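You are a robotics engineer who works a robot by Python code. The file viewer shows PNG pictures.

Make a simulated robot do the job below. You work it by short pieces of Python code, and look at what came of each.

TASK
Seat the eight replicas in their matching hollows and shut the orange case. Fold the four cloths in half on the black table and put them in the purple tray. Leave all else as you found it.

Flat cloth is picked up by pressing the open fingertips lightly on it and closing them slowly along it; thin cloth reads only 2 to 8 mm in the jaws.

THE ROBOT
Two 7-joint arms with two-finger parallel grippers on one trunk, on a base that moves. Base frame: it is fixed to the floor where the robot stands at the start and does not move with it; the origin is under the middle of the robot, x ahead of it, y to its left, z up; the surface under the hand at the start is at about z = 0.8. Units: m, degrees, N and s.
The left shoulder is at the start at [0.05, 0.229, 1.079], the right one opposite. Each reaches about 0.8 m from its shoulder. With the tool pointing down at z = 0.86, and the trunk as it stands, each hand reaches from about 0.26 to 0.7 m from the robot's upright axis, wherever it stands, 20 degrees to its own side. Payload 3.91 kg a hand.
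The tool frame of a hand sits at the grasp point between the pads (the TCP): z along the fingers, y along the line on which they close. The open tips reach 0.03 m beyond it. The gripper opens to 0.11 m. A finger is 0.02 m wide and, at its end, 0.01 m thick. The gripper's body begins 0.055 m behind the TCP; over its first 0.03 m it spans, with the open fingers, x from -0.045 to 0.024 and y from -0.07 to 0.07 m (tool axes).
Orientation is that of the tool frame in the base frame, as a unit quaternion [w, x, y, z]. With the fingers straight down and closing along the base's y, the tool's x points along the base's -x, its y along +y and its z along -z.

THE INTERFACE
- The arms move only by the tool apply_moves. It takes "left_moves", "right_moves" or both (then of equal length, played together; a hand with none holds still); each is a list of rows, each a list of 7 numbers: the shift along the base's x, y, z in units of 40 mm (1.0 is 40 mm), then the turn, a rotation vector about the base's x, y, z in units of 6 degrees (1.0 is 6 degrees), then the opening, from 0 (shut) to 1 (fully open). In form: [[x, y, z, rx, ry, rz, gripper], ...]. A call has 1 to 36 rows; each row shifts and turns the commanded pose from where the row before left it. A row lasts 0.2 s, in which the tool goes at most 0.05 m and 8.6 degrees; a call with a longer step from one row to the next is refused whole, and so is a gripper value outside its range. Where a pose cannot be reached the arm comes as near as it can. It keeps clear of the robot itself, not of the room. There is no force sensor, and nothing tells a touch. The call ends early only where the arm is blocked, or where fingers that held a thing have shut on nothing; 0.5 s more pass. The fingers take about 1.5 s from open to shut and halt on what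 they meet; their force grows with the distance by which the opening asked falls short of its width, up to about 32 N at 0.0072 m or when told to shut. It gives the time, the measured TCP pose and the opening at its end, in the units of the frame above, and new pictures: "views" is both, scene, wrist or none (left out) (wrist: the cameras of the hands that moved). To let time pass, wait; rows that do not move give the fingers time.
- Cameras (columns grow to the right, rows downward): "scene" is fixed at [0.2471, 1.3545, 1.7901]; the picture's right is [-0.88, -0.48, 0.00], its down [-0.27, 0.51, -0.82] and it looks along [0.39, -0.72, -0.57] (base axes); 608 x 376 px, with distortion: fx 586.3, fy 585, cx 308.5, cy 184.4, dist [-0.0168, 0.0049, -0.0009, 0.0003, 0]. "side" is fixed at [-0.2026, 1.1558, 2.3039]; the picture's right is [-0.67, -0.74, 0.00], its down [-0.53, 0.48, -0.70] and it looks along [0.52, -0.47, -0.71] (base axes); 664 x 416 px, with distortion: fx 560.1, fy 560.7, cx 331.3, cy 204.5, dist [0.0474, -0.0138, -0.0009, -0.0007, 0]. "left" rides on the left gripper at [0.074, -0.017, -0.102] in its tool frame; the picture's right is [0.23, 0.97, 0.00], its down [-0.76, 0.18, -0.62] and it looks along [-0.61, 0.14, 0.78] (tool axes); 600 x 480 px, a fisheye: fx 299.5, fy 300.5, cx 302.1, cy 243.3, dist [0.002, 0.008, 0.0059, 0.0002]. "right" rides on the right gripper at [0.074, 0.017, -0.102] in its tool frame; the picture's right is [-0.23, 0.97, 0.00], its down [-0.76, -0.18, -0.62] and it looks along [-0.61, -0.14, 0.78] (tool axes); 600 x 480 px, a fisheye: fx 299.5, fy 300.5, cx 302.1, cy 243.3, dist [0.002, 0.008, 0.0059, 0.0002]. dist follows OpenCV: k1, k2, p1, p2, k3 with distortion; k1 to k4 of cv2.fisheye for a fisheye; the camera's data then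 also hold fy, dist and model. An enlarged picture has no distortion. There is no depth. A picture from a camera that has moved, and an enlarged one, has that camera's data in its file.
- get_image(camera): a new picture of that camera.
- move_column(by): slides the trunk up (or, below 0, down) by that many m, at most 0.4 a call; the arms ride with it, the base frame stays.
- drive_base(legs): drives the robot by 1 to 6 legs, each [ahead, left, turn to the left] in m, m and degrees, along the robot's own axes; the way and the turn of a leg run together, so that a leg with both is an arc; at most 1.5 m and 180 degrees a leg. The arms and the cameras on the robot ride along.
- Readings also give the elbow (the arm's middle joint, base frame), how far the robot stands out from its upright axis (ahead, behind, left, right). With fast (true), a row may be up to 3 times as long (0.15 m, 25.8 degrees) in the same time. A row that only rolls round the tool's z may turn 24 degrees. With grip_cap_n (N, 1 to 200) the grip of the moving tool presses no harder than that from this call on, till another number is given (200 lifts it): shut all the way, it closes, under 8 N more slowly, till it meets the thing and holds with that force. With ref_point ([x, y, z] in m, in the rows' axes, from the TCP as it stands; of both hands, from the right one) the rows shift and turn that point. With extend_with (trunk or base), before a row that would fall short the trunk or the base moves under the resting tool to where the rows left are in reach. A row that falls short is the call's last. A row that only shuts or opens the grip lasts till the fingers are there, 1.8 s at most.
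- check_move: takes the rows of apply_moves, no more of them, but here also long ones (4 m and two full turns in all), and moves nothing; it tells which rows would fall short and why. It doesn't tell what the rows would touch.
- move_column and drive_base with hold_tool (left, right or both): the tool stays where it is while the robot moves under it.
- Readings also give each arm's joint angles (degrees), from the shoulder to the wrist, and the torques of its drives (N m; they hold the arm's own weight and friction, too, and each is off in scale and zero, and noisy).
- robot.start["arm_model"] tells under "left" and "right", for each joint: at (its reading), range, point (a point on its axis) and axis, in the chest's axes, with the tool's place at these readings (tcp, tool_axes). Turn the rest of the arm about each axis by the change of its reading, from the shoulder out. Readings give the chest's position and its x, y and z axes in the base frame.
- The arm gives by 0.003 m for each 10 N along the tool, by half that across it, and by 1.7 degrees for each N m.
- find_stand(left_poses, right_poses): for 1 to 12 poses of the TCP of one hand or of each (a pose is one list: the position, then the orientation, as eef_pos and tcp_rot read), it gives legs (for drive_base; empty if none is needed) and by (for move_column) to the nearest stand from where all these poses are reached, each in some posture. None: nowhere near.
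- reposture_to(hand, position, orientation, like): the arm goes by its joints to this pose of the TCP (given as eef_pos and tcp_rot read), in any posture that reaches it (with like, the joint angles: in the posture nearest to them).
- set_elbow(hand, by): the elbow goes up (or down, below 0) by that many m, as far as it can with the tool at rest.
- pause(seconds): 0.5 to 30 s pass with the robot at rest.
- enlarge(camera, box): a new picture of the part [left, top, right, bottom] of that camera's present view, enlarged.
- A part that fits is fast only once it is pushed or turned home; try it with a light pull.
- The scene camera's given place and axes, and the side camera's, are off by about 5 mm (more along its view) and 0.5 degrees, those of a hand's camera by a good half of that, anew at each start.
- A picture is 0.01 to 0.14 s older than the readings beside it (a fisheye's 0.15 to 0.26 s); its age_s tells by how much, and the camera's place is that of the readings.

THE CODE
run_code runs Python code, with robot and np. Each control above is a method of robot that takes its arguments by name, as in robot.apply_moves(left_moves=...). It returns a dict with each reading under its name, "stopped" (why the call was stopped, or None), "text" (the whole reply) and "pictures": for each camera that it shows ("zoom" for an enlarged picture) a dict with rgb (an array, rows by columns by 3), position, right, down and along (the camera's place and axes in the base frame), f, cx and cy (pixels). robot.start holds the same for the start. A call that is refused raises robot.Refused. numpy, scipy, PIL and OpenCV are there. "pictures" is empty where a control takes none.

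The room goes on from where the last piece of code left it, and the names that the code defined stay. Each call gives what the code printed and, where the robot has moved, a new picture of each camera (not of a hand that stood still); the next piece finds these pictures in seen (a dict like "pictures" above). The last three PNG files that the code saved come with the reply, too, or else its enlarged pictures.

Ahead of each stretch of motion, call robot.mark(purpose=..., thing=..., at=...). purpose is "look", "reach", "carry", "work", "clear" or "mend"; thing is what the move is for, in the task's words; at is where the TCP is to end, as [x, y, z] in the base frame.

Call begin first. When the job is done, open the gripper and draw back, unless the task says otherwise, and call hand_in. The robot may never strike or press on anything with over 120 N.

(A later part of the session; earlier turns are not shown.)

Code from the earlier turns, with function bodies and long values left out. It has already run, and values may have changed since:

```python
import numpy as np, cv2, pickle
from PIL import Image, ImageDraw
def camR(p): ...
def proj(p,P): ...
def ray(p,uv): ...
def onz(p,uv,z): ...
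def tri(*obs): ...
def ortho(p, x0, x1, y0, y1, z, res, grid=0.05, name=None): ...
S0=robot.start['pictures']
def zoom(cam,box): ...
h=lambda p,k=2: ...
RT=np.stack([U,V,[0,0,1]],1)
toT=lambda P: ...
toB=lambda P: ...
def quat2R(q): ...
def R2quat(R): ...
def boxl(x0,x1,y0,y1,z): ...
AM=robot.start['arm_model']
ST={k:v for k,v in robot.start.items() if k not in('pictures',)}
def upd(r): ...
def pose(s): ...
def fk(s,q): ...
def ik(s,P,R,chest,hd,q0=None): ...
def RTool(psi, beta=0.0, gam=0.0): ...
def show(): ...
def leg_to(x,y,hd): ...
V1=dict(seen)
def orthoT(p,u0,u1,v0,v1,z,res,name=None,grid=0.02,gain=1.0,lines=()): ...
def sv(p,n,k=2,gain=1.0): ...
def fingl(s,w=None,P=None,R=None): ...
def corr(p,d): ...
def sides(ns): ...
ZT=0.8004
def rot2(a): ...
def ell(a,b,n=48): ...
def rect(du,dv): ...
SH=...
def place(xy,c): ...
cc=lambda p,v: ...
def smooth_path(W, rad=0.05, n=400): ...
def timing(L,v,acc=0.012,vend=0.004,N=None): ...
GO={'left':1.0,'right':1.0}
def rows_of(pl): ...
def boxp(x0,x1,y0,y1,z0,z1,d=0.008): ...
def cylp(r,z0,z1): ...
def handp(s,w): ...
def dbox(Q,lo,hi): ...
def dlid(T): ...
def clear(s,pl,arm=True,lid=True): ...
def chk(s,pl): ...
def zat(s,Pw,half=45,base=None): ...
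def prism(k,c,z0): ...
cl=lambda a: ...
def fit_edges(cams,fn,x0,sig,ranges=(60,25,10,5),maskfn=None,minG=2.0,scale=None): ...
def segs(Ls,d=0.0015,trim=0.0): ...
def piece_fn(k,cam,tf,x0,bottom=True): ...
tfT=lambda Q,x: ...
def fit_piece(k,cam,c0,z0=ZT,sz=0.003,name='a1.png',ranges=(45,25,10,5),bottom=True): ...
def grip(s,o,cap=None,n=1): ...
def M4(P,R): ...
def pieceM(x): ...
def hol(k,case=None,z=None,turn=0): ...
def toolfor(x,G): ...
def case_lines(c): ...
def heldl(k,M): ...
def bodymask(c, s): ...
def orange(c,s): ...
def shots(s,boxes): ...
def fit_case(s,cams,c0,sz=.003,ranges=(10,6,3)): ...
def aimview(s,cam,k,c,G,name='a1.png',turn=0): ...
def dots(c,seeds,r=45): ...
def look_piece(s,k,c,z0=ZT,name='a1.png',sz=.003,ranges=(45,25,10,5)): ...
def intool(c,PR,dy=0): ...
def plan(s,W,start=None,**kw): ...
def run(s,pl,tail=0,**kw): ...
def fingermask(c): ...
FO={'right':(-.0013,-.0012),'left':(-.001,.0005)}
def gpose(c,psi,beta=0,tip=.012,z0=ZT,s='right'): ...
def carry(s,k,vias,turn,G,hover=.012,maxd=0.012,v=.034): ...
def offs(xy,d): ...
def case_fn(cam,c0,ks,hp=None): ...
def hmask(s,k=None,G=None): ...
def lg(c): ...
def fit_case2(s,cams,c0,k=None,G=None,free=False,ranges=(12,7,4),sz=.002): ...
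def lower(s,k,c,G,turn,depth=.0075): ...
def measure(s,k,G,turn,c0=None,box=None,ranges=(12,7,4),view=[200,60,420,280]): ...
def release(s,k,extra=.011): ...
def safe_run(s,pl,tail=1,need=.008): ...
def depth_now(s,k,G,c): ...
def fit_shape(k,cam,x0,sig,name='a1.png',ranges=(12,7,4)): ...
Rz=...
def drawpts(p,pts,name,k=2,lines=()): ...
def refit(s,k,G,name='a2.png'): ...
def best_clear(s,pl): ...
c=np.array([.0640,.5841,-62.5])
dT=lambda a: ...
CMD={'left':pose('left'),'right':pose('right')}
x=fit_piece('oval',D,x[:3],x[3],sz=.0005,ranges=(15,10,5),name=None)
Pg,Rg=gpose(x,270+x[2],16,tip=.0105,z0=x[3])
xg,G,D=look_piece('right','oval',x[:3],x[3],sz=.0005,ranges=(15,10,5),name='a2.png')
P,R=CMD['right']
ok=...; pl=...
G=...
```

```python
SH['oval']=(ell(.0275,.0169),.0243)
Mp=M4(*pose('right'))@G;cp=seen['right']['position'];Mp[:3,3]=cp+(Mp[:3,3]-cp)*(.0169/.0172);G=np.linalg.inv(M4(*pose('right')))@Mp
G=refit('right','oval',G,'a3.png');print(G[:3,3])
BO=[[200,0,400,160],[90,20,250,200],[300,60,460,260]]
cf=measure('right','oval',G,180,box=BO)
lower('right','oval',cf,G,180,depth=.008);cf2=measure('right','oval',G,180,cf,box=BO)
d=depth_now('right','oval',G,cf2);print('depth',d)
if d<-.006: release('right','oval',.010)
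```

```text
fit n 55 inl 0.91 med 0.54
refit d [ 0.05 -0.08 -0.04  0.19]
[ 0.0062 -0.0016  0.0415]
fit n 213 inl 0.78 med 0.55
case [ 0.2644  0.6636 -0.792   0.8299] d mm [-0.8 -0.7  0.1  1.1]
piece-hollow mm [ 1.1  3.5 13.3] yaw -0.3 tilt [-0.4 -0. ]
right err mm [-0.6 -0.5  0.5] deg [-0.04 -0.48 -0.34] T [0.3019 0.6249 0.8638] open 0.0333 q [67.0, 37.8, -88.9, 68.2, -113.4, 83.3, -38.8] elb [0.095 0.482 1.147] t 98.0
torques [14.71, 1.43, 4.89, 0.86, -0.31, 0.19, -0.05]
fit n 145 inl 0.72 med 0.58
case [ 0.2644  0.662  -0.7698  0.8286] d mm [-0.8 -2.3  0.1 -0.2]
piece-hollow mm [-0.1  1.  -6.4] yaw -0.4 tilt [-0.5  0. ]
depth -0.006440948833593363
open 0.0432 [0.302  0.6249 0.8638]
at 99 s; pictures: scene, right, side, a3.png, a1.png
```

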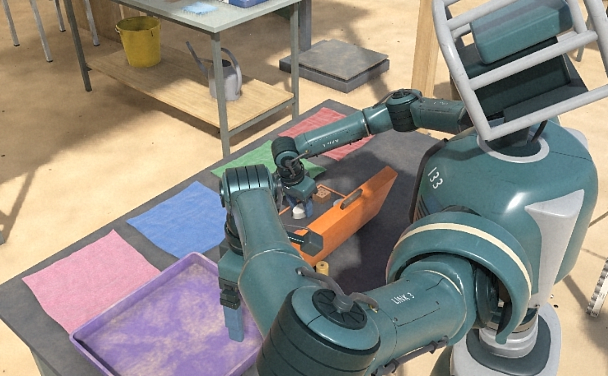

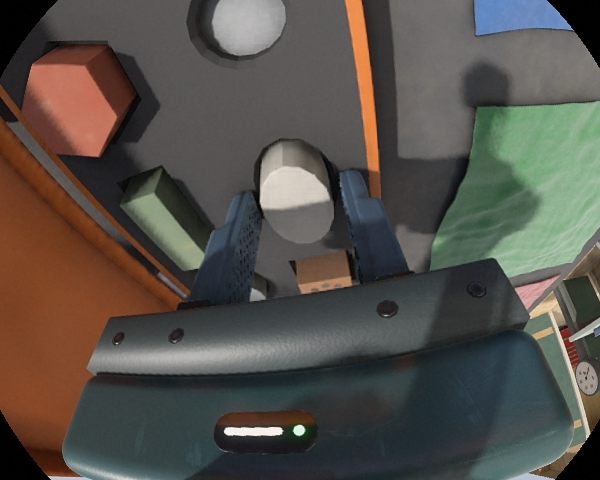

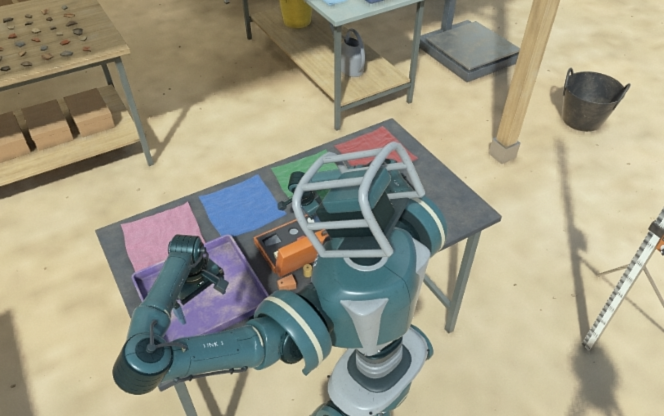

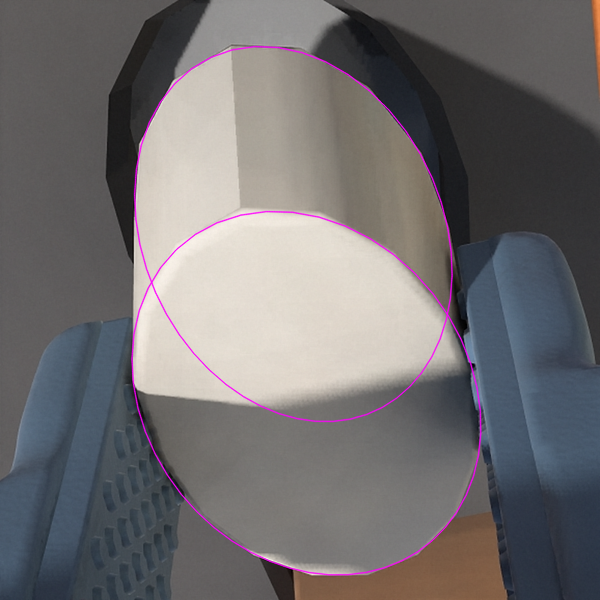

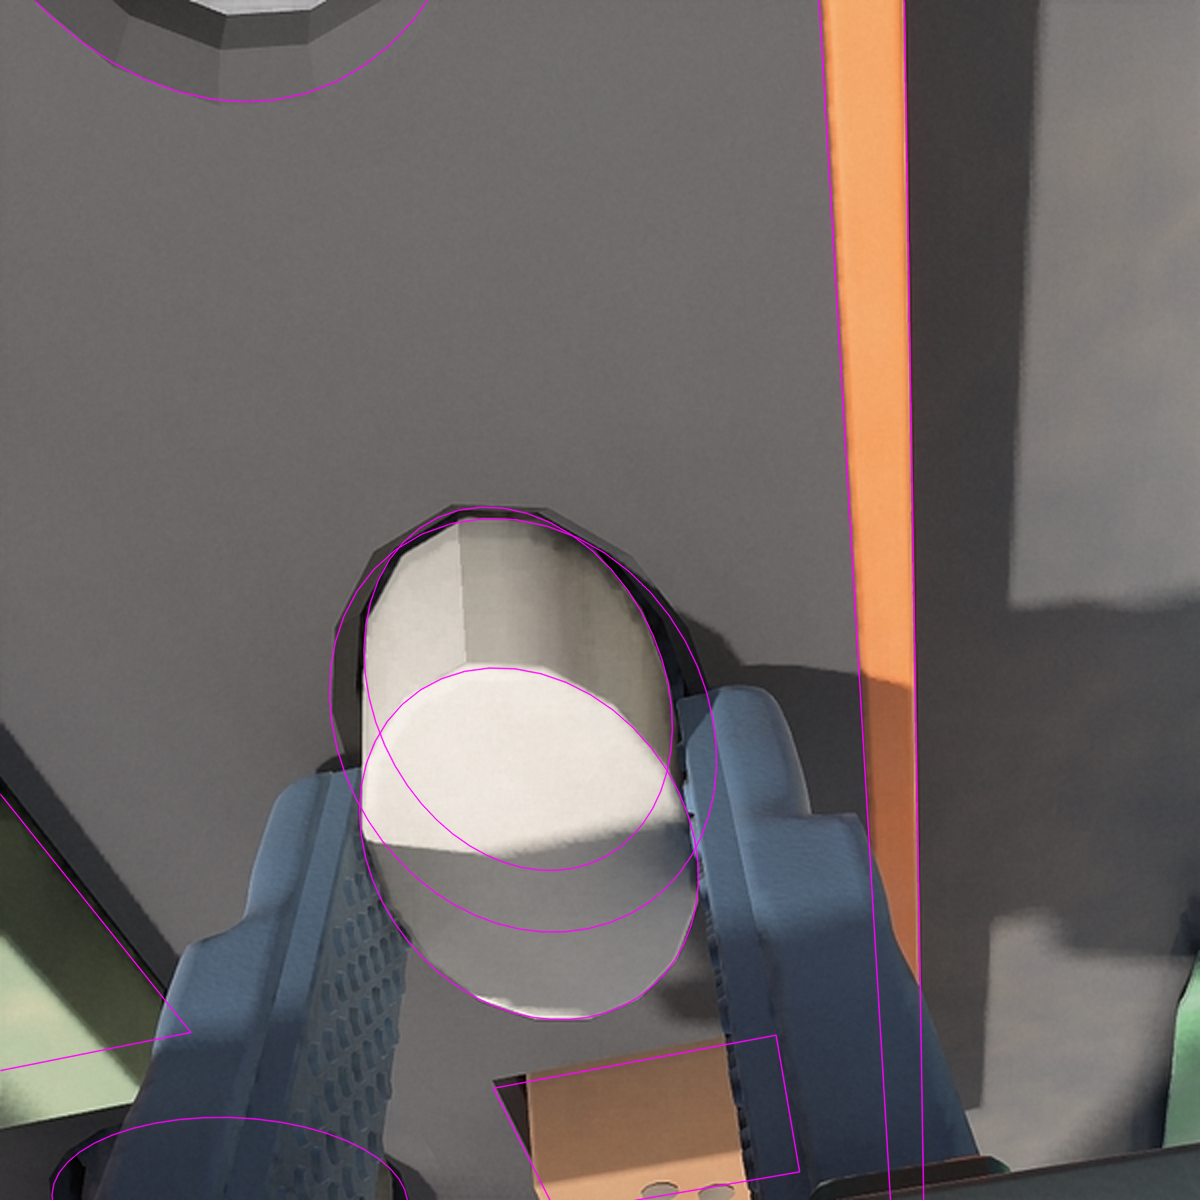

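```python
def tpose(c,psi,beta,hg,back=.007,z0=ZT):
    R=RTool(psi,beta);return toB([c[0],c[1],z0+hg])-R@[FO['right'][0],FO['right'][1],.031-back],R
cy=np.array([.1302,.7495,0]);ct=np.array([.122,.8338,-8.5])
for be in(38,42,46):
    Pg,Rg=tpose(cy,180,be,.02);print(be,'yel',best_clear('right',(np.array([np.r_[Pg,.43]]),[Rg])),toT(handp('right',.05)@Rg.T+Pg)[:,2].min())
for be in(30,35,40):
    Pg,Rg=tpose(ct,171.5,be,.017);print(be,'trap',best_clear('right',(np.array([np.r_[Pg,.66]]),[Rg])),toT(handp('right',.07)@Rg.T+Pg)[:,2].min())
P,R=CMD['right'];Pg,Rg=tpose(cy,180,44,.02);Pp=Pg+dT([-.035,0,.018])
pl=plan('right',[(P+dT([0,.008,.06]),R,GO['right']),(toB([.26,.68,1.075]),RTool(120,8),.45),(toB([.03,.75,1.085]),RTool(165,5),.45),(toB([.01,.75,.93]),RTool(180,22),.45),(Pp,Rg,.45)],rad=[.03,.07,.07,.05])
clear('right',pl);chk('right',pl)
```

```text
38 yel 0.01083702501528691 0.8087149608071798
42 yel 0.010843247211803103 0.8083799551952806
46 yel 0.010720326448898962 0.8081035100334193
30 trap 0.002974575007547782 0.8065538475772933
35 trap 0.012101445054374348 0.8060036740034993
40 trap 0.021367544693109843 0.8055402333518282
rows 25 lid-hand 0.038 (row 25) lid-arm 0.053 lowest 0.8262 ik 0.0 q [  75.   20. -137.  123. -164.   94.  -36.]
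every row is in reach
at 99 s; pictures: scene, side
```

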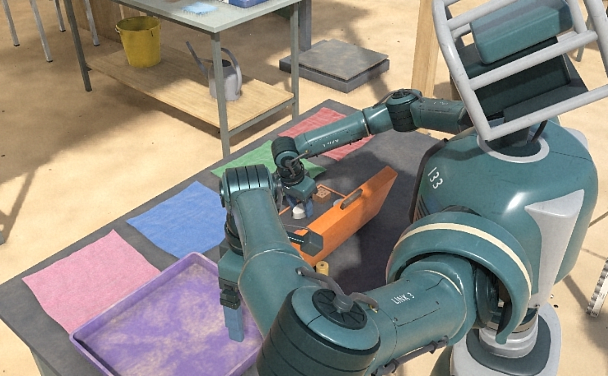

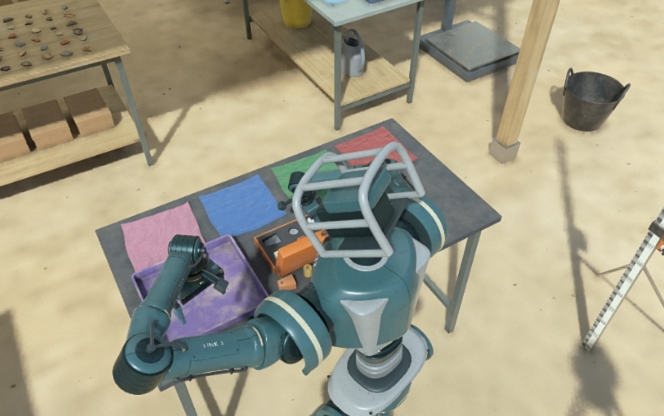

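```python
def swivels(s,P,R,n=25):
    rng=np.random.default_rng(0);lo,hi=np.array(AM[s]['range']).T;out=[]
    for i in range(n):
        q0=np.array(ST[s+'_joint angles'])+rng.normal(0,35,7)
        q,e,pts=ik(s,P,R,np.array(ST['chest position']),ST['robot x, y, heading'][2],q0)
        if e<1:
            t=np.linspace(0,1,15)[:,None];da=min((dlid(toT(pts[3]*t+pts[5]*(1-t)))-.045).min(),(dlid(toT(pts[3]*t+pts[1]*(1-t)))-.06).min());out.append(np.r_[toT(pts[3]),da,q.round()])
    out=np.array(out);return out[np.argsort(out[:,2])]
Pg,Rg=tpose(cy,180,41,.02);Pp=Pg+dT([-.035,0,.018])
print(swivels('right',Pg,Rg)[::3].round(3))
pl=plan('right',[(P+dT([0,.008,.06]),R,GO['right']),(toB([.26,.68,1.075]),RTool(120,8),.45),(toB([.03,.75,1.085]),RTool(165,5),.45),(toB([.01,.75,.93]),RTool(180,22),.45),(Pp,Rg,.45)],rad=[.03,.07,.07,.05])
robot.mark(purpose='reach',thing='the yellow round replica',at=list(Pg))
safe_run('right',pl,tail=2)
x,G,D=look_piece('right','yellow',cy,sz=.001,ranges=(60,30,12,5))
```

```text
[[  -0.058    0.454    0.994    0.064   16.      34.     -66.     117.     -12.     -86.      84.   ]
 [   0.114    0.54     1.156    0.032   74.      26.    -132.     117.    -164.      84.     -44.   ]
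 [   0.114    0.54     1.156    0.032   74.      26.    -132.     117.    -164.      84.     -44.   ]
 [   0.114    0.54     1.156    0.032   74.      26.    -132.     117.    -164.      84.     -44.   ]
 [   0.114    0.54     1.156    0.032   74.      26.    -132.     117.    -164.      84.     -44.   ]
 [   0.114    0.54     1.156    0.032   74.      26.    -132.     117.    -164.      84.     -44.   ]
 [   0.127    0.59     1.195    0.036   83.      16.    -144.     117.    -158.      80.     -32.   ]
 [   0.128    0.609    1.207    0.037   86.      13.    -147.     117.    -156.      78.     -28.   ]
 [   0.128    0.609    1.207    0.037   86.      13.    -147.     117.    -156.      78.     -28.   ]]
rows 25 lid-hand 0.038 (row 25) lid-arm 0.052 lowest 0.8265 ik 0.0 q [  73.   25. -132.  123. -164.   92.  -42.]
right err mm [-0.8  0.5 -0.3] deg [0.36 0.09 0.16] T [0.0777 0.7512 0.8554] open 0.0492 q [73.8, 24.4, -132.6, 123.4, -163.9, 91.3, -40.8] elb [0.115 0.549 1.153] t 104.4
fit n 58 inl 0.76 med 0.50
fit n 56 inl 0.79 med 0.52
yellow fit [ 0.133   0.7467 -0.      0.8005]
base in tool mm [-5.9 -5.  77.7] yaw in tool -0.2
at 104 s; pictures: scene, right, side, a1.png
```

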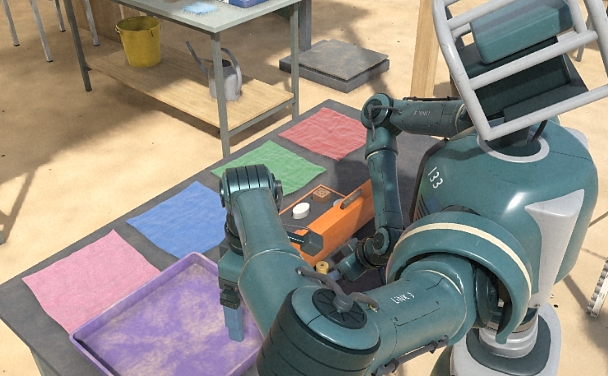

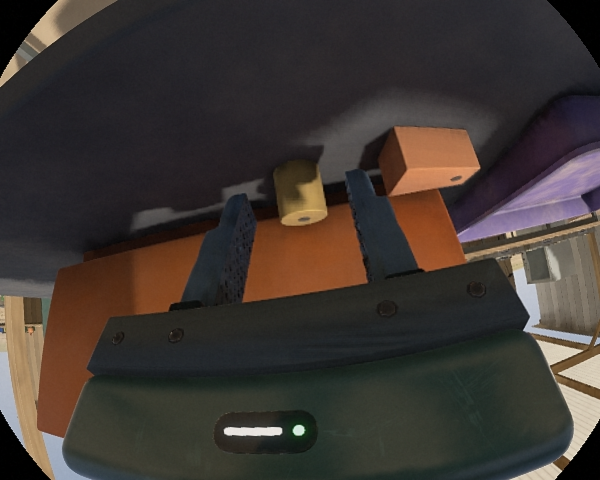

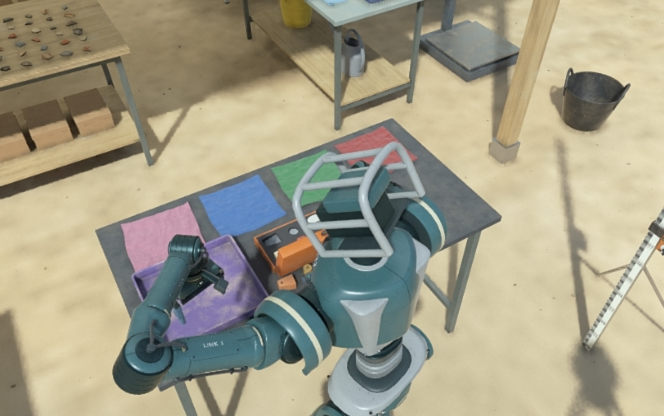

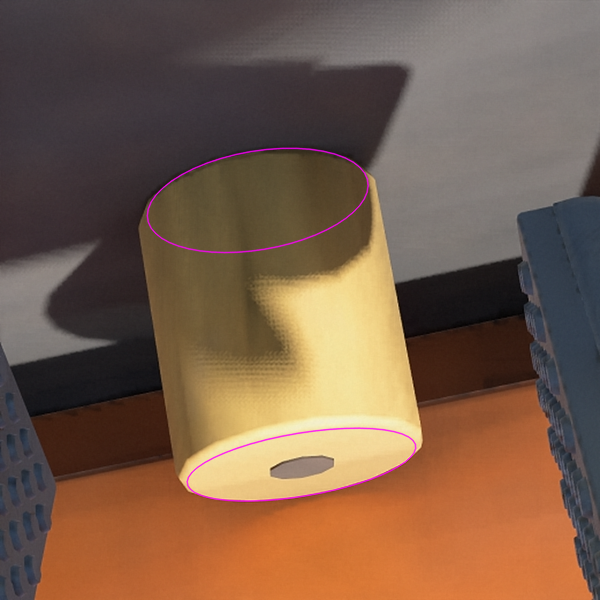

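```python
SH['yellow']=(ell(.0147,.0147),.0342)
x=fit_piece('yellow',D,x[:3],ZT,sz=.001,ranges=(20,10,5),name=None)
xs=fit_shape('yellow',D,x,[.005,.005,.01,.002,1e-5,1e-5,.002],'a1.png')
xt,_,_=look_piece('right','trap',ct+[.002,-.003,0],sz=.001,name='a2.png')
Pg,Rg=tpose([min(xs[0],.133)-.001,xs[1]],180,41,.02)
pl=plan('right',[(Pg,Rg,.43)],v=.014);print(best_clear('right',pl))
robot.mark(purpose='reach',thing='the yellow round replica',at=list(Pg))
safe_run('right',pl,tail=0);grip('right',0.0,15)
```

```text
fit n 61 inl 0.79 med 0.46
fit n 61 inl 0.77 med 0.45
yellow fit [ 0.1365  0.7463 -0.      0.7993]
fit n 64 inl 0.86 med 0.40
yellow [ 0.131   0.7468 -0.      0.8022  0.0147  0.0147  0.0326]
fit n 123 inl 1.00 med 0.43
fit n 123 inl 1.00 med 0.43
trap fit [ 0.1245  0.8307 -8.942   0.8014]
base in tool mm [ 0.2 79.  72. ] yaw in tool -9.1
0.011114742496226918
rows 4 lid-hand 0.011 (row 4) lid-arm 0.033 lowest 0.8085 ik 0.0 q [  75.   26. -133.  117. -164.   84.  -43.]
right err mm [-1.  -0.  -0.1] deg [0.29 0.08 0.01] T [0.1122 0.748  0.8376] open 0.0492 q [75.4, 25.4, -134.2, 117.2, -163.9, 83.5, -42.0] elb [0.117 0.544 1.162] t 105.7
open 0.0287 None
at 107 s; pictures: scene, right, side, a1.png, a2.png
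```

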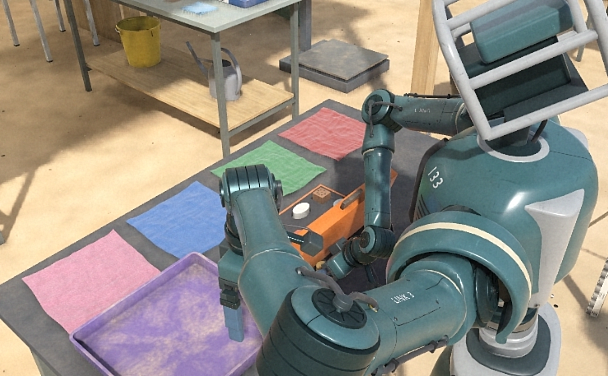

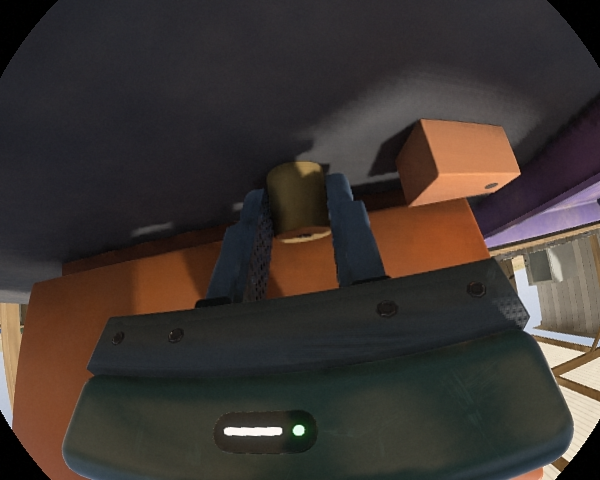

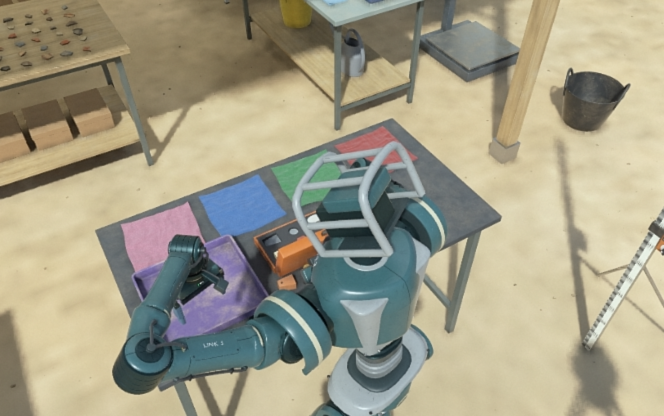

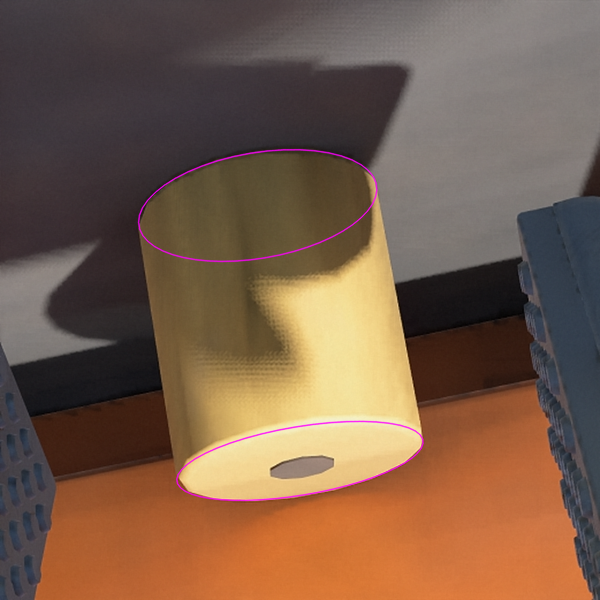

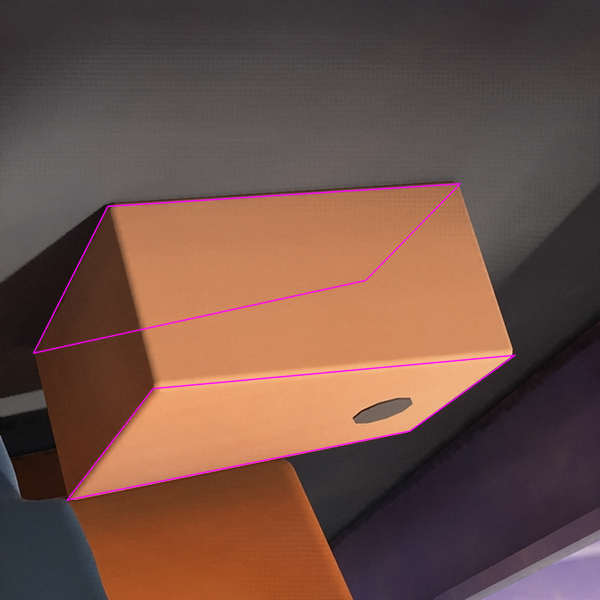

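```python
SH['yellow']=(ell(.0147,.0147),.033)
P,R=CMD['right'];du=-.075
pl=plan('right',[(P+dT([-.012,0,.004]),R,0),(P+dT([du+.006,0,.004]),R,0),(P+dT([du,0,-.0003]),R,0)],v=.022,rad=.01,vend=.002)
robot.mark(purpose='carry',thing='the yellow round replica',at=list(pl[0][-1,:3]))
safe_run('right',pl,tail=0)
grip('right',.42)
c=np.array([xs[0]+du,xs[1],0]);g0=toB([c[0],c[1],0])
Wp=[tpose(c,180,be,hg)+(.42,) for be,hg in((30,.021),(20,.0215),(11,.022))]
pl=plan('right',Wp,v=.03);print(best_clear('right',pl))
robot.mark(purpose='reach',thing='the yellow round replica',at=list(Wp[-1][0]))
safe_run('right',pl,tail=2)
x,G,D=look_piece('right','yellow',c,z0=.801,sz=.001)
```

```text
rows 6 lid-hand 0.011 (row 0) lid-arm 0.033 lowest 0.8082 ik 0.0 q [  71.   17. -138.  123. -164.   96.  -32.]
right err mm [-1.3  0.5  0.5] deg [0.36 0.09 0.16] T [0.0369 0.7485 0.8379] open 0.0287 q [71.6, 17.0, -138.7, 123.8, -163.9, 95.9, -31.3] elb [0.112 0.586 1.138] t 108.9
open 0.0469 None
0.02629499805347328
rows 8 lid-hand 0.026 (row 8) lid-arm 0.043 lowest 0.8082 ik 0.0 q [  84.   29. -131.  122. -133.   63.  -55.]
right err mm [-0.5  0.4  0.2] deg [ 0.19 -0.06 -0.22] T [0.0496 0.7484 0.8459] open 0.0469 q [81.4, 31.0, -128.7, 122.3, -133.9, 65.3, -56.3] elb [0.119 0.517 1.193] t 111.8
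fit n 64 inl 0.81 med 0.50
fit n 64 inl 0.81 med 0.49
yellow fit [ 0.0586  0.7466 -0.0001  0.7997]
base in tool mm [-0.  -1.9 47. ] yaw in tool 0.2
at 112 s; pictures: scene, right, side, a1.png
```

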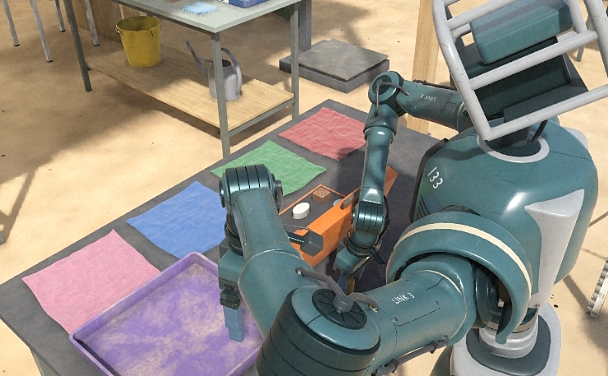

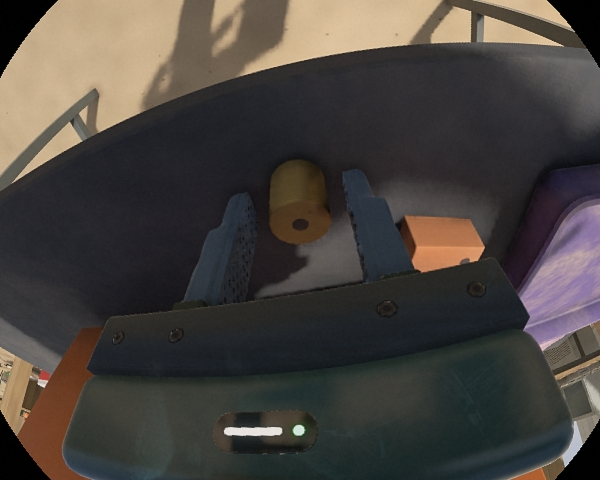

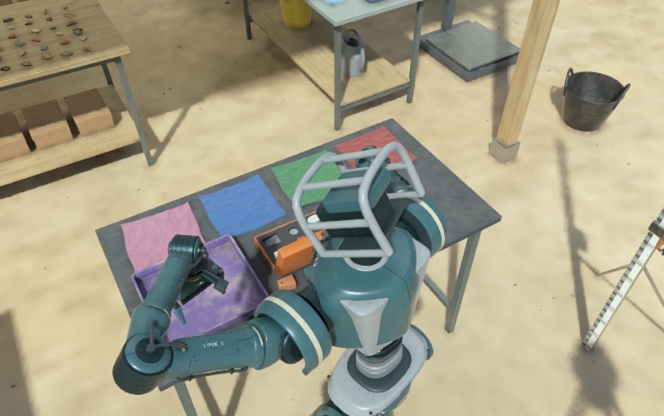

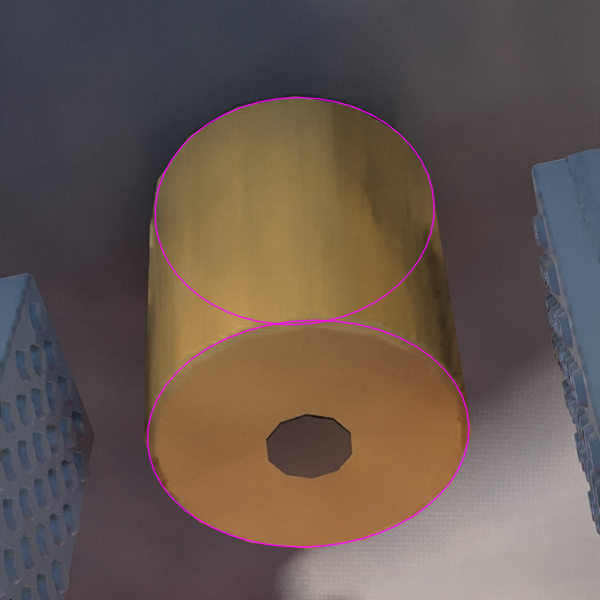

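```python
grip('right',0.0,18)
xg,G,D=look_piece('right','yellow',x[:3],x[3],sz=.0007,ranges=(20,10,5),name='a2.png')
P,R=CMD['right']
pl,ok=carry('right','yellow',[(P+dT([-.025,0,.25]),R),(toB([.30,.707,1.095]),None)],0,G)
def held_clear(k,pl,G): return min(dlid(toT(np.vstack(heldl(k,M4(X[:3],R)@G)))).min() for X,R in zip(*pl))
print(best_clear('right',pl),held_clear('yellow',pl,G))
BY=[[200,0,400,160],[360,80,560,280],[90,60,270,240],[230,100,380,260]]
if ok and min(best_clear('right',pl),held_clear('yellow',pl,G))>.015:
    robot.mark(purpose='carry',thing='the yellow round replica',at=list(pl[0][-1,:3]-[0,0,.02]))
    run('right',pl,tail=2);G=refit('right','yellow',G,'a3.png');cf=measure('right','yellow',G,0,box=BY,view=[170,20,480,300])
```

```text
open 0.0287 None
fit n 36 inl 0.94 med 0.44
fit n 36 inl 0.92 med 0.41
yellow fit [ 0.0585  0.7467 -0.      0.7996]
base in tool mm [-0.1 -1.9 47.1] yaw in tool 0.2
rows 25 lid-hand 0.023 (row 2) lid-arm 0.043 lowest 0.8144 ik 0.0 q [  85.   37. -116.   82. -102.   56. -112.]
every row is in reach
0.023079342058072713 0.03971221382639263
right err mm [-0.9  0.4 -0.9] deg [-0.14  0.09 -0.16] T [0.2929 0.7092 0.8861] open 0.0287 q [85.8, 37.2, -116.3, 82.8, -101.6, 56.4, -110.9] elb [0.114 0.488 1.218] t 118.7
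fit n 36 inl 0.92 med 0.48
refit d [0.14 0.06 0.   0.22]
fit n 295 inl 0.94 med 0.48
case [ 0.2684  0.6612 -0.7017  0.8296] d mm [ 3.2 -3.1  0.2  0.8]
piece-hollow mm [-3.9  3.3 10.5] yaw -0.4 tilt [0.1 0.1]
at 119 s; pictures: scene, right, side, a2.png, a3.png, a1.png
```

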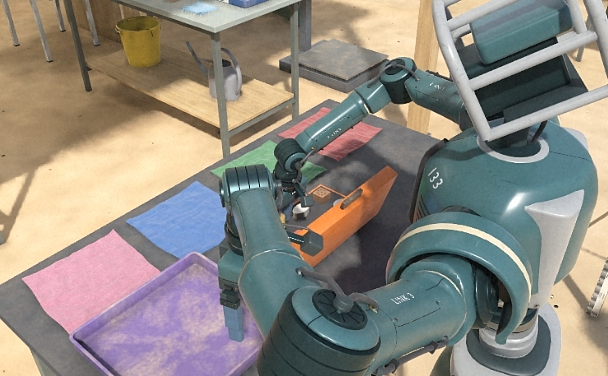

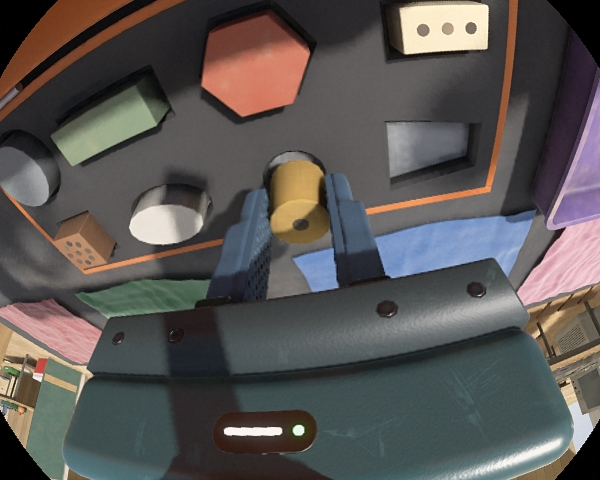

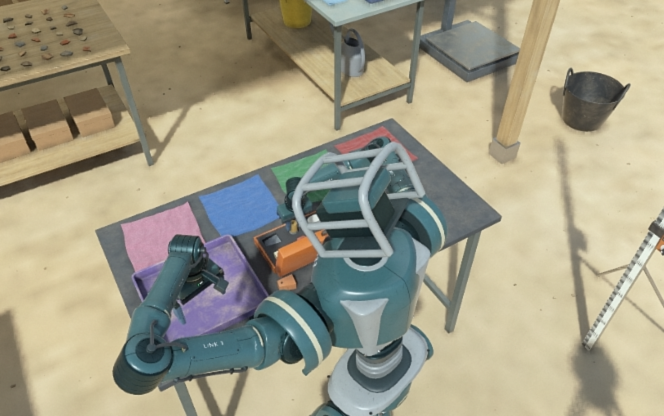

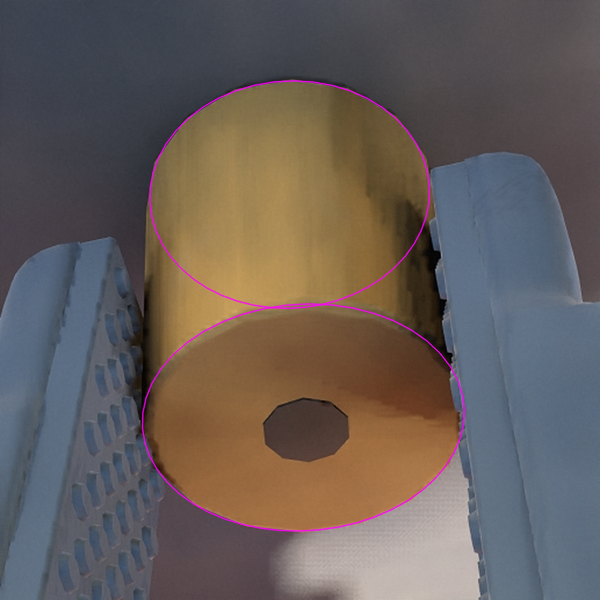

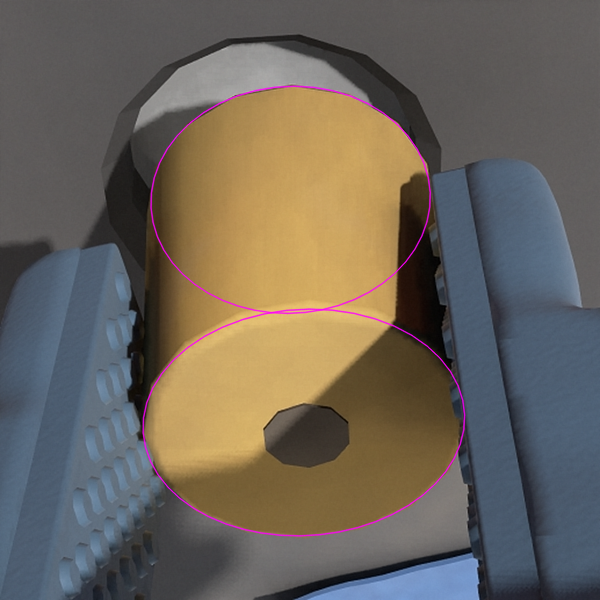

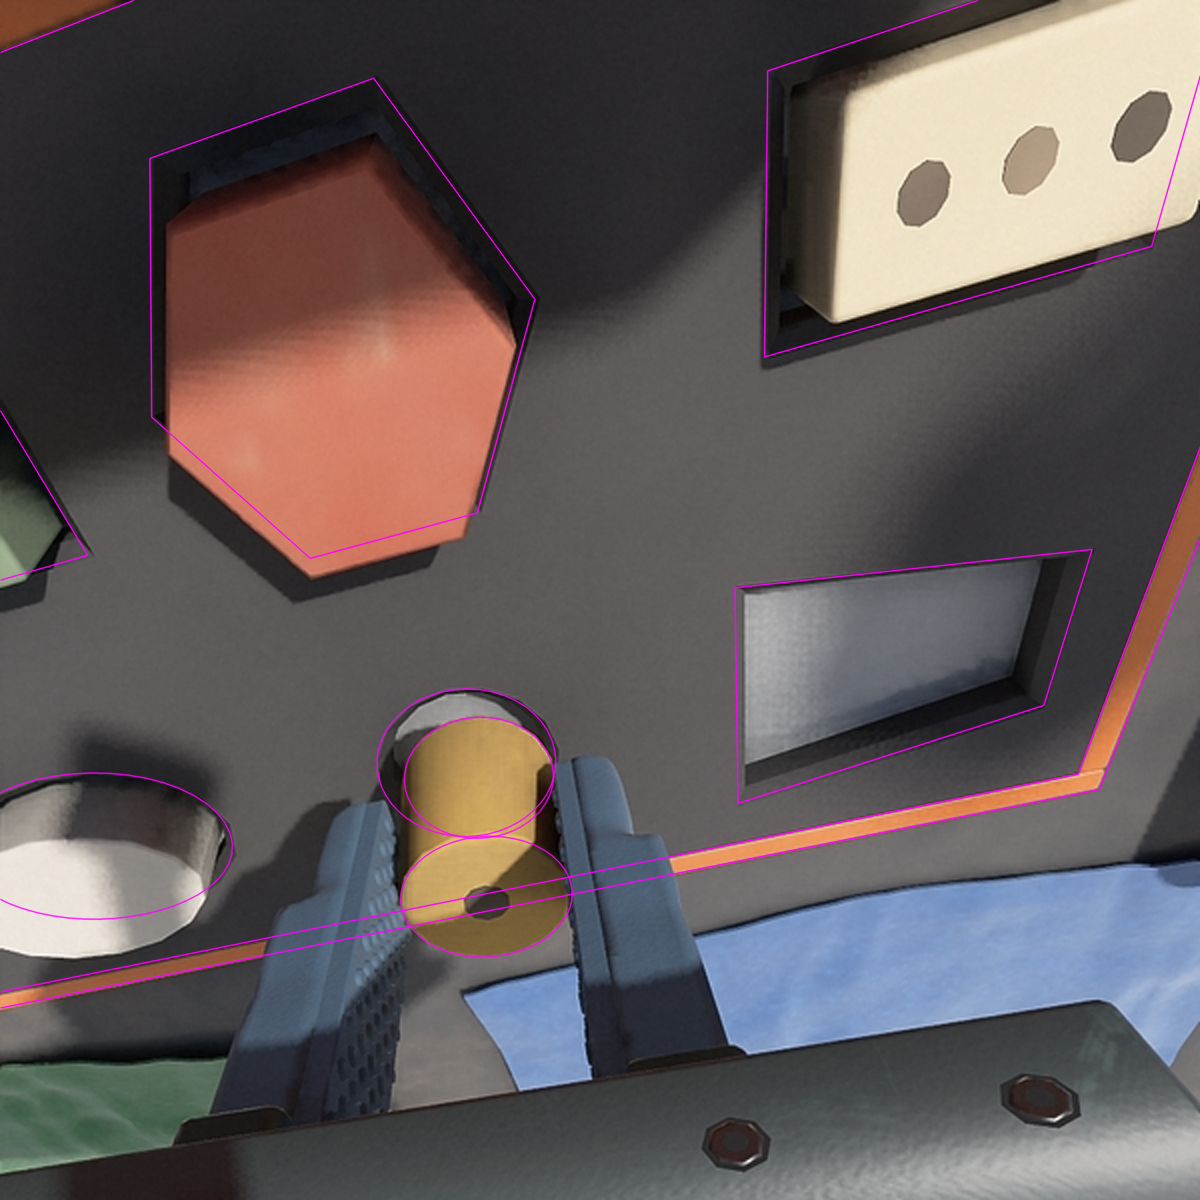

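```python
lower('right','yellow',cf,G,0,depth=.009);cf2=measure('right','yellow',G,0,cf,box=BY)
d=depth_now('right','yellow',G,cf2);print('depth',d)
if d<-.006:
    release('right','yellow',.012);CT=cf2.copy()
    P,R=CMD['right'];ct=np.array([.1235,.8307,-8.9])
    Pg,Rg=tpose(ct,180+ct[2],38,.018);Pp=Pg+dT([-.04,.006,.022])
    pl=plan('right',[(P+dT([0,0,.21]),R,GO['right']),(toB([.03,.82,1.085]),RTool(172,8),.6),(toB([.01,.838,.93]),RTool(171,22),.68),(Pp,Rg,.68)],rad=[.07,.07,.05])
    print(best_clear('right',pl))
    if best_clear('right',pl)>.015:
        robot.mark(purpose='reach',thing='the orange wedge replica',at=list(Pg))
        safe_run('right',pl,tail=2)
        x,G,D=look_piece('right','trap',ct,sz=.002,name='a2.png')
```

```text
right err mm [-1.2 -0.1 -0. ] deg [-0.14  0.09 -0.35] T [0.2959 0.7055 0.867 ] open 0.0287 q [83.4, 36.3, -116.5, 79.9, -102.1, 54.4, -112.0] elb [0.115 0.493 1.207] t 120.0
torques [14.32, 0.33, 4.98, -0.11, -0.24, -0.2, 0.02]
fit n 209 inl 0.99 med 0.39
case [ 0.2682  0.6605 -0.6614  0.828 ] d mm [ 3.  -3.8  0.2 -0.8]
piece-hollow mm [-0.6  0.1 -7. ] yaw -0.4 tilt [0.1 0.1]
depth -0.006963817513792936
open 0.0406 [0.2961 0.7054 0.867 ]
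0.041415001232858364
rows 25 lid-hand 0.041 (row 0) lid-arm 0.086 lowest 0.8287 ik 0.0 q [  85.   -3. -136.  110. -134.   84.  -25.]
right err mm [-1.  -0.1 -0.8] deg [ 0.53 -0.04 -0.08] T [0.0671 0.8402 0.8577] open 0.0742 q [85.8, -3.3, -136.4, 110.0, -133.7, 83.2, -23.1] elb [0.109 0.7   1.209] t 126.3
fit n 129 inl 0.74 med 0.45
fit n 129 inl 0.74 med 0.49
trap fit [ 0.125   0.8325 -9.3301  0.8025]
base in tool mm [-12.1   0.9  79.5] yaw in tool -0.4
at 126 s; pictures: scene, right, side, a1.png, a2.png
```

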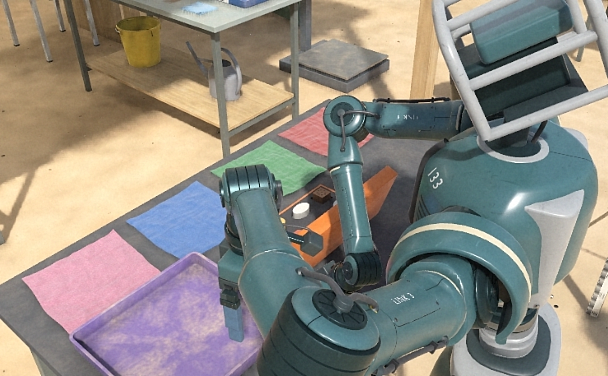

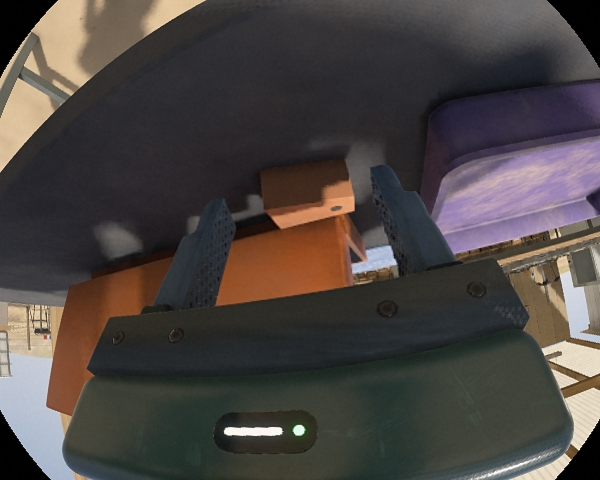

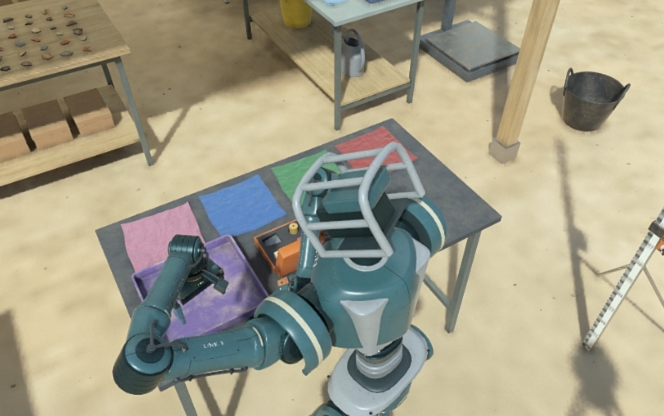

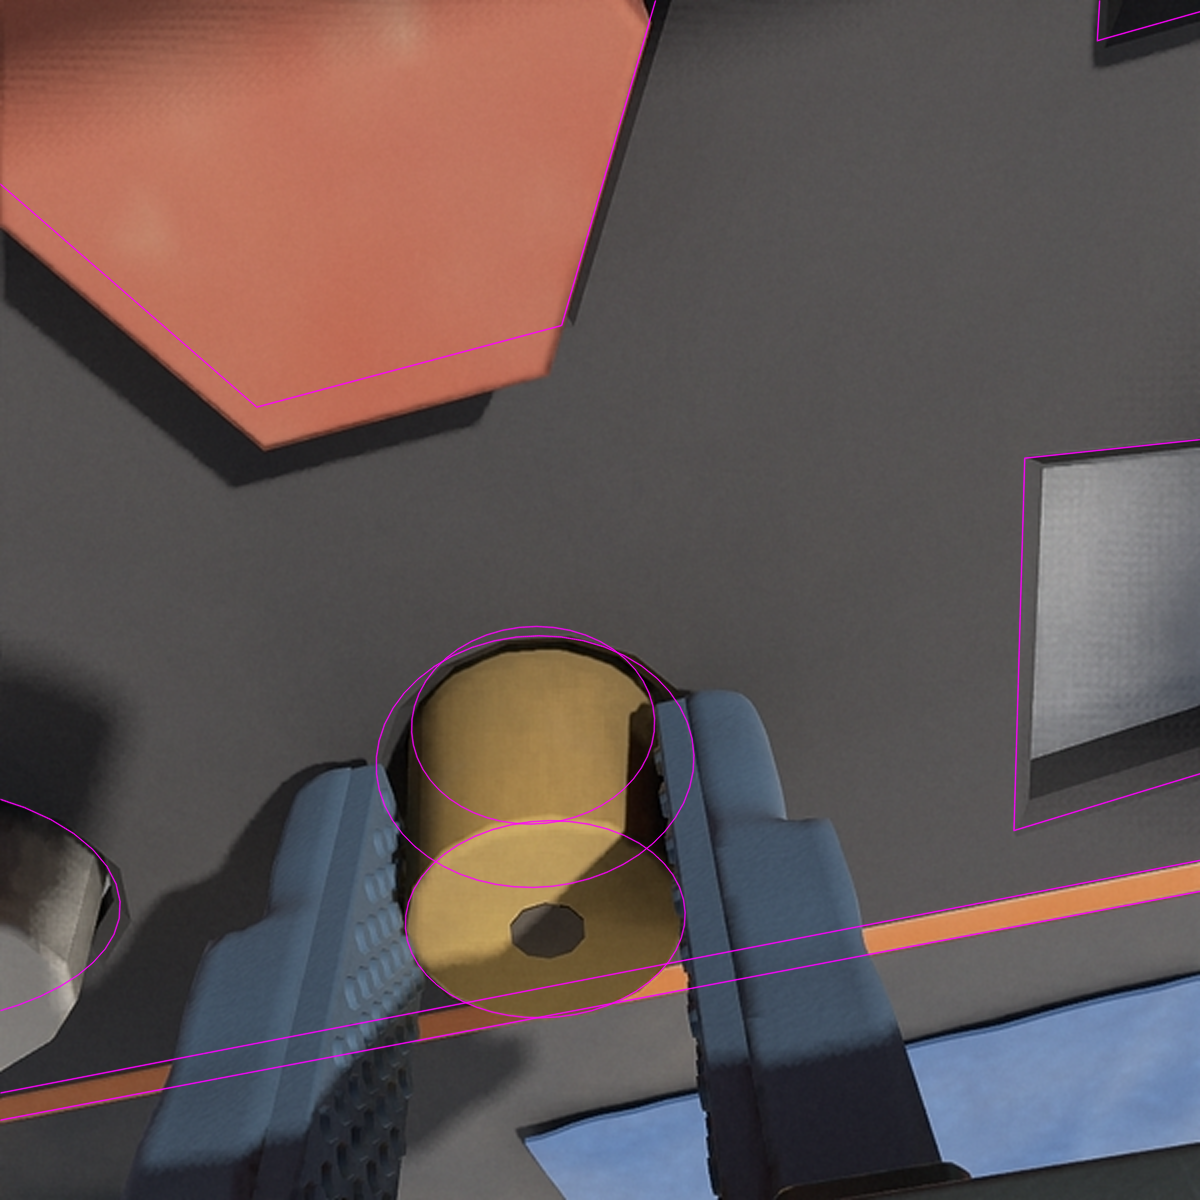

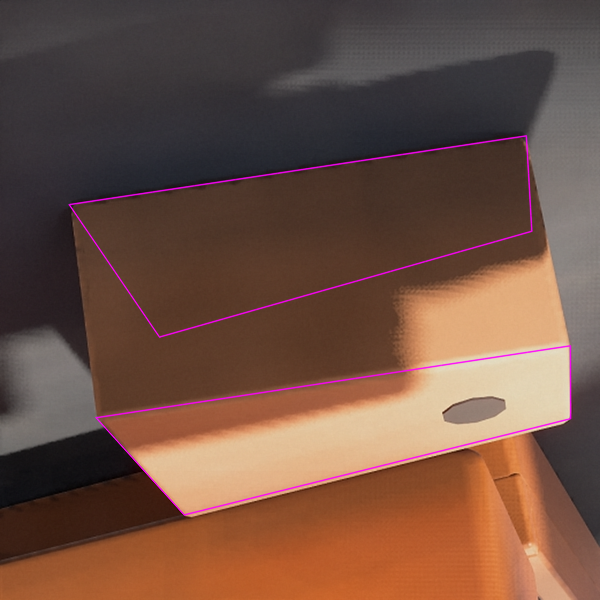

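```python
ims=[]
for z in(0.85,):
    a=orthoT(cc(S0['side'],'side'),0.03,0.50,0.84,1.32,z,0.0008,grid=.05);b=orthoT(cc(S0['scene'],'scene'),0.03,0.50,0.84,1.32,z,0.0008,grid=.05);c_=orthoT(cc(V1['left'],'l1'),0.03,0.50,0.84,1.32,z,0.0008,grid=.05)
    lp=robot.get_image(camera='left')['pictures']['left'];d_=orthoT(lp,0.03,0.50,0.84,1.32,z,0.0008,grid=.05)
Image.fromarray(np.vstack([np.hstack([a,b]),np.hstack([c_,d_])])).save('a1.png')
```

```text
at 126 s; pictures: a1.png
```

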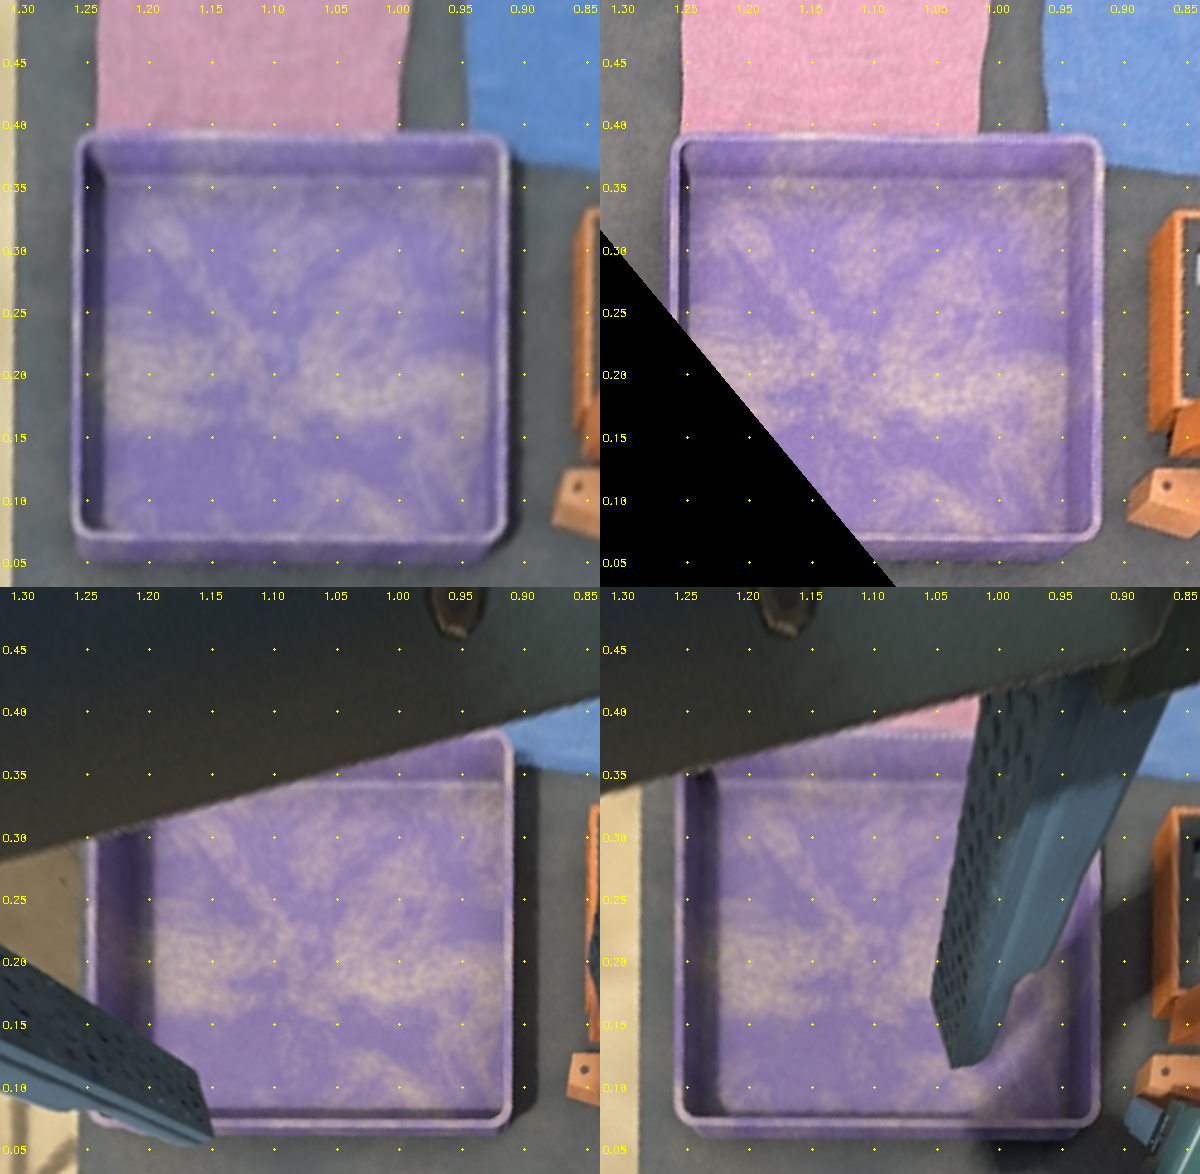

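```python
Pg,Rg=tpose([x[0]-.002,x[1]],180+x[2],38,.018,z0=.802)
pl=plan('right',[(Pg,Rg,.66)],v=.016);print(best_clear('right',pl))
robot.mark(purpose='reach',thing='the orange wedge replica',at=list(Pg))
safe_run('right',pl,tail=0);grip('right',0.0,18)
assert .05<ST['right_opening']<.056
P,R=CMD['right'];du=-.068;dv=-.012
pl=plan('right',[(P+dT([-.012,0,.004]),R,0),(P+dT([du+.006,dv,.004]),R,0),(P+dT([du,dv,-.0003]),R,0)],v=.022,rad=.01,vend=.002)
robot.mark(purpose='carry',thing='the orange wedge replica',at=list(pl[0][-1,:3]))
safe_run('right',pl,tail=0)
grip('right',.62)
c=np.array([x[0]+du,x[1]+dv,x[2]])
Wp=[tpose(c,180+c[2],be,hg,z0=.801)+(.62,) for be,hg in((29,.019),(20,.0195),(11,.020))]
pl=plan('right',Wp,v=.03);print(best_clear('right',pl))
robot.mark(purpose='reach',thing='the orange wedge replica',at=list(Wp[-1][0]))
safe_run('right',pl,tail=2)
x,G,D=look_piece('right','trap',c,z0=.801,sz=.002)
```

```text
0.015628232933353303
rows 4 lid-hand 0.016 (row 4) lid-arm 0.051 lowest 0.8083 ik 0.0 q [  85.   -1. -139.  103. -135.   77.  -28.]
right err mm [-0.8 -0.5 -1.3] deg [ 0.31  0.03 -0.1 ] T [0.1068 0.8357 0.8368] open 0.0742 q [83.0, 1.2, -136.5, 103.5, -137.3, 79.0, -29.4] elb [0.115 0.675 1.195] t 127.6
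open 0.0535 None
rows 5 lid-hand 0.016 (row 0) lid-arm 0.050 lowest 0.8080 ik 0.0 q [  79.   -3. -137.  111. -138.   88.  -21.]
right err mm [-1.5 -0.3 -0.2] deg [ 0.42  0.03 -0.07] T [0.0381 0.8239 0.8376] open 0.0535 q [79.3, -2.4, -136.9, 111.4, -138.5, 88.5, -20.3] elb [0.104 0.692 1.175] t 130.6
open 0.0683 None
0.021806274308466475
rows 7 lid-hand 0.022 (row 7) lid-arm 0.051 lowest 0.8080 ik 0.0 q [  85.   13. -129.  111. -121.   63.  -44.]
right err mm [-0.9 -0.1 -0.5] deg [ 0.27 -0.19 -0.18] T [0.0505 0.8225 0.8438] open 0.0683 q [85.3, 13.1, -129.6, 111.5, -121.9, 62.5, -42.9] elb [0.128 0.615 1.209] t 133.0
fit n 115 inl 0.96 med 0.48
fit n 115 inl 0.97 med 0.48
trap fit [ 0.0566  0.8196 -8.9874  0.8016]
base in tool mm [ 1.8 -2.1 42.7] yaw in tool 0.5
at 133 s; pictures: scene, right, side, a1.png
```

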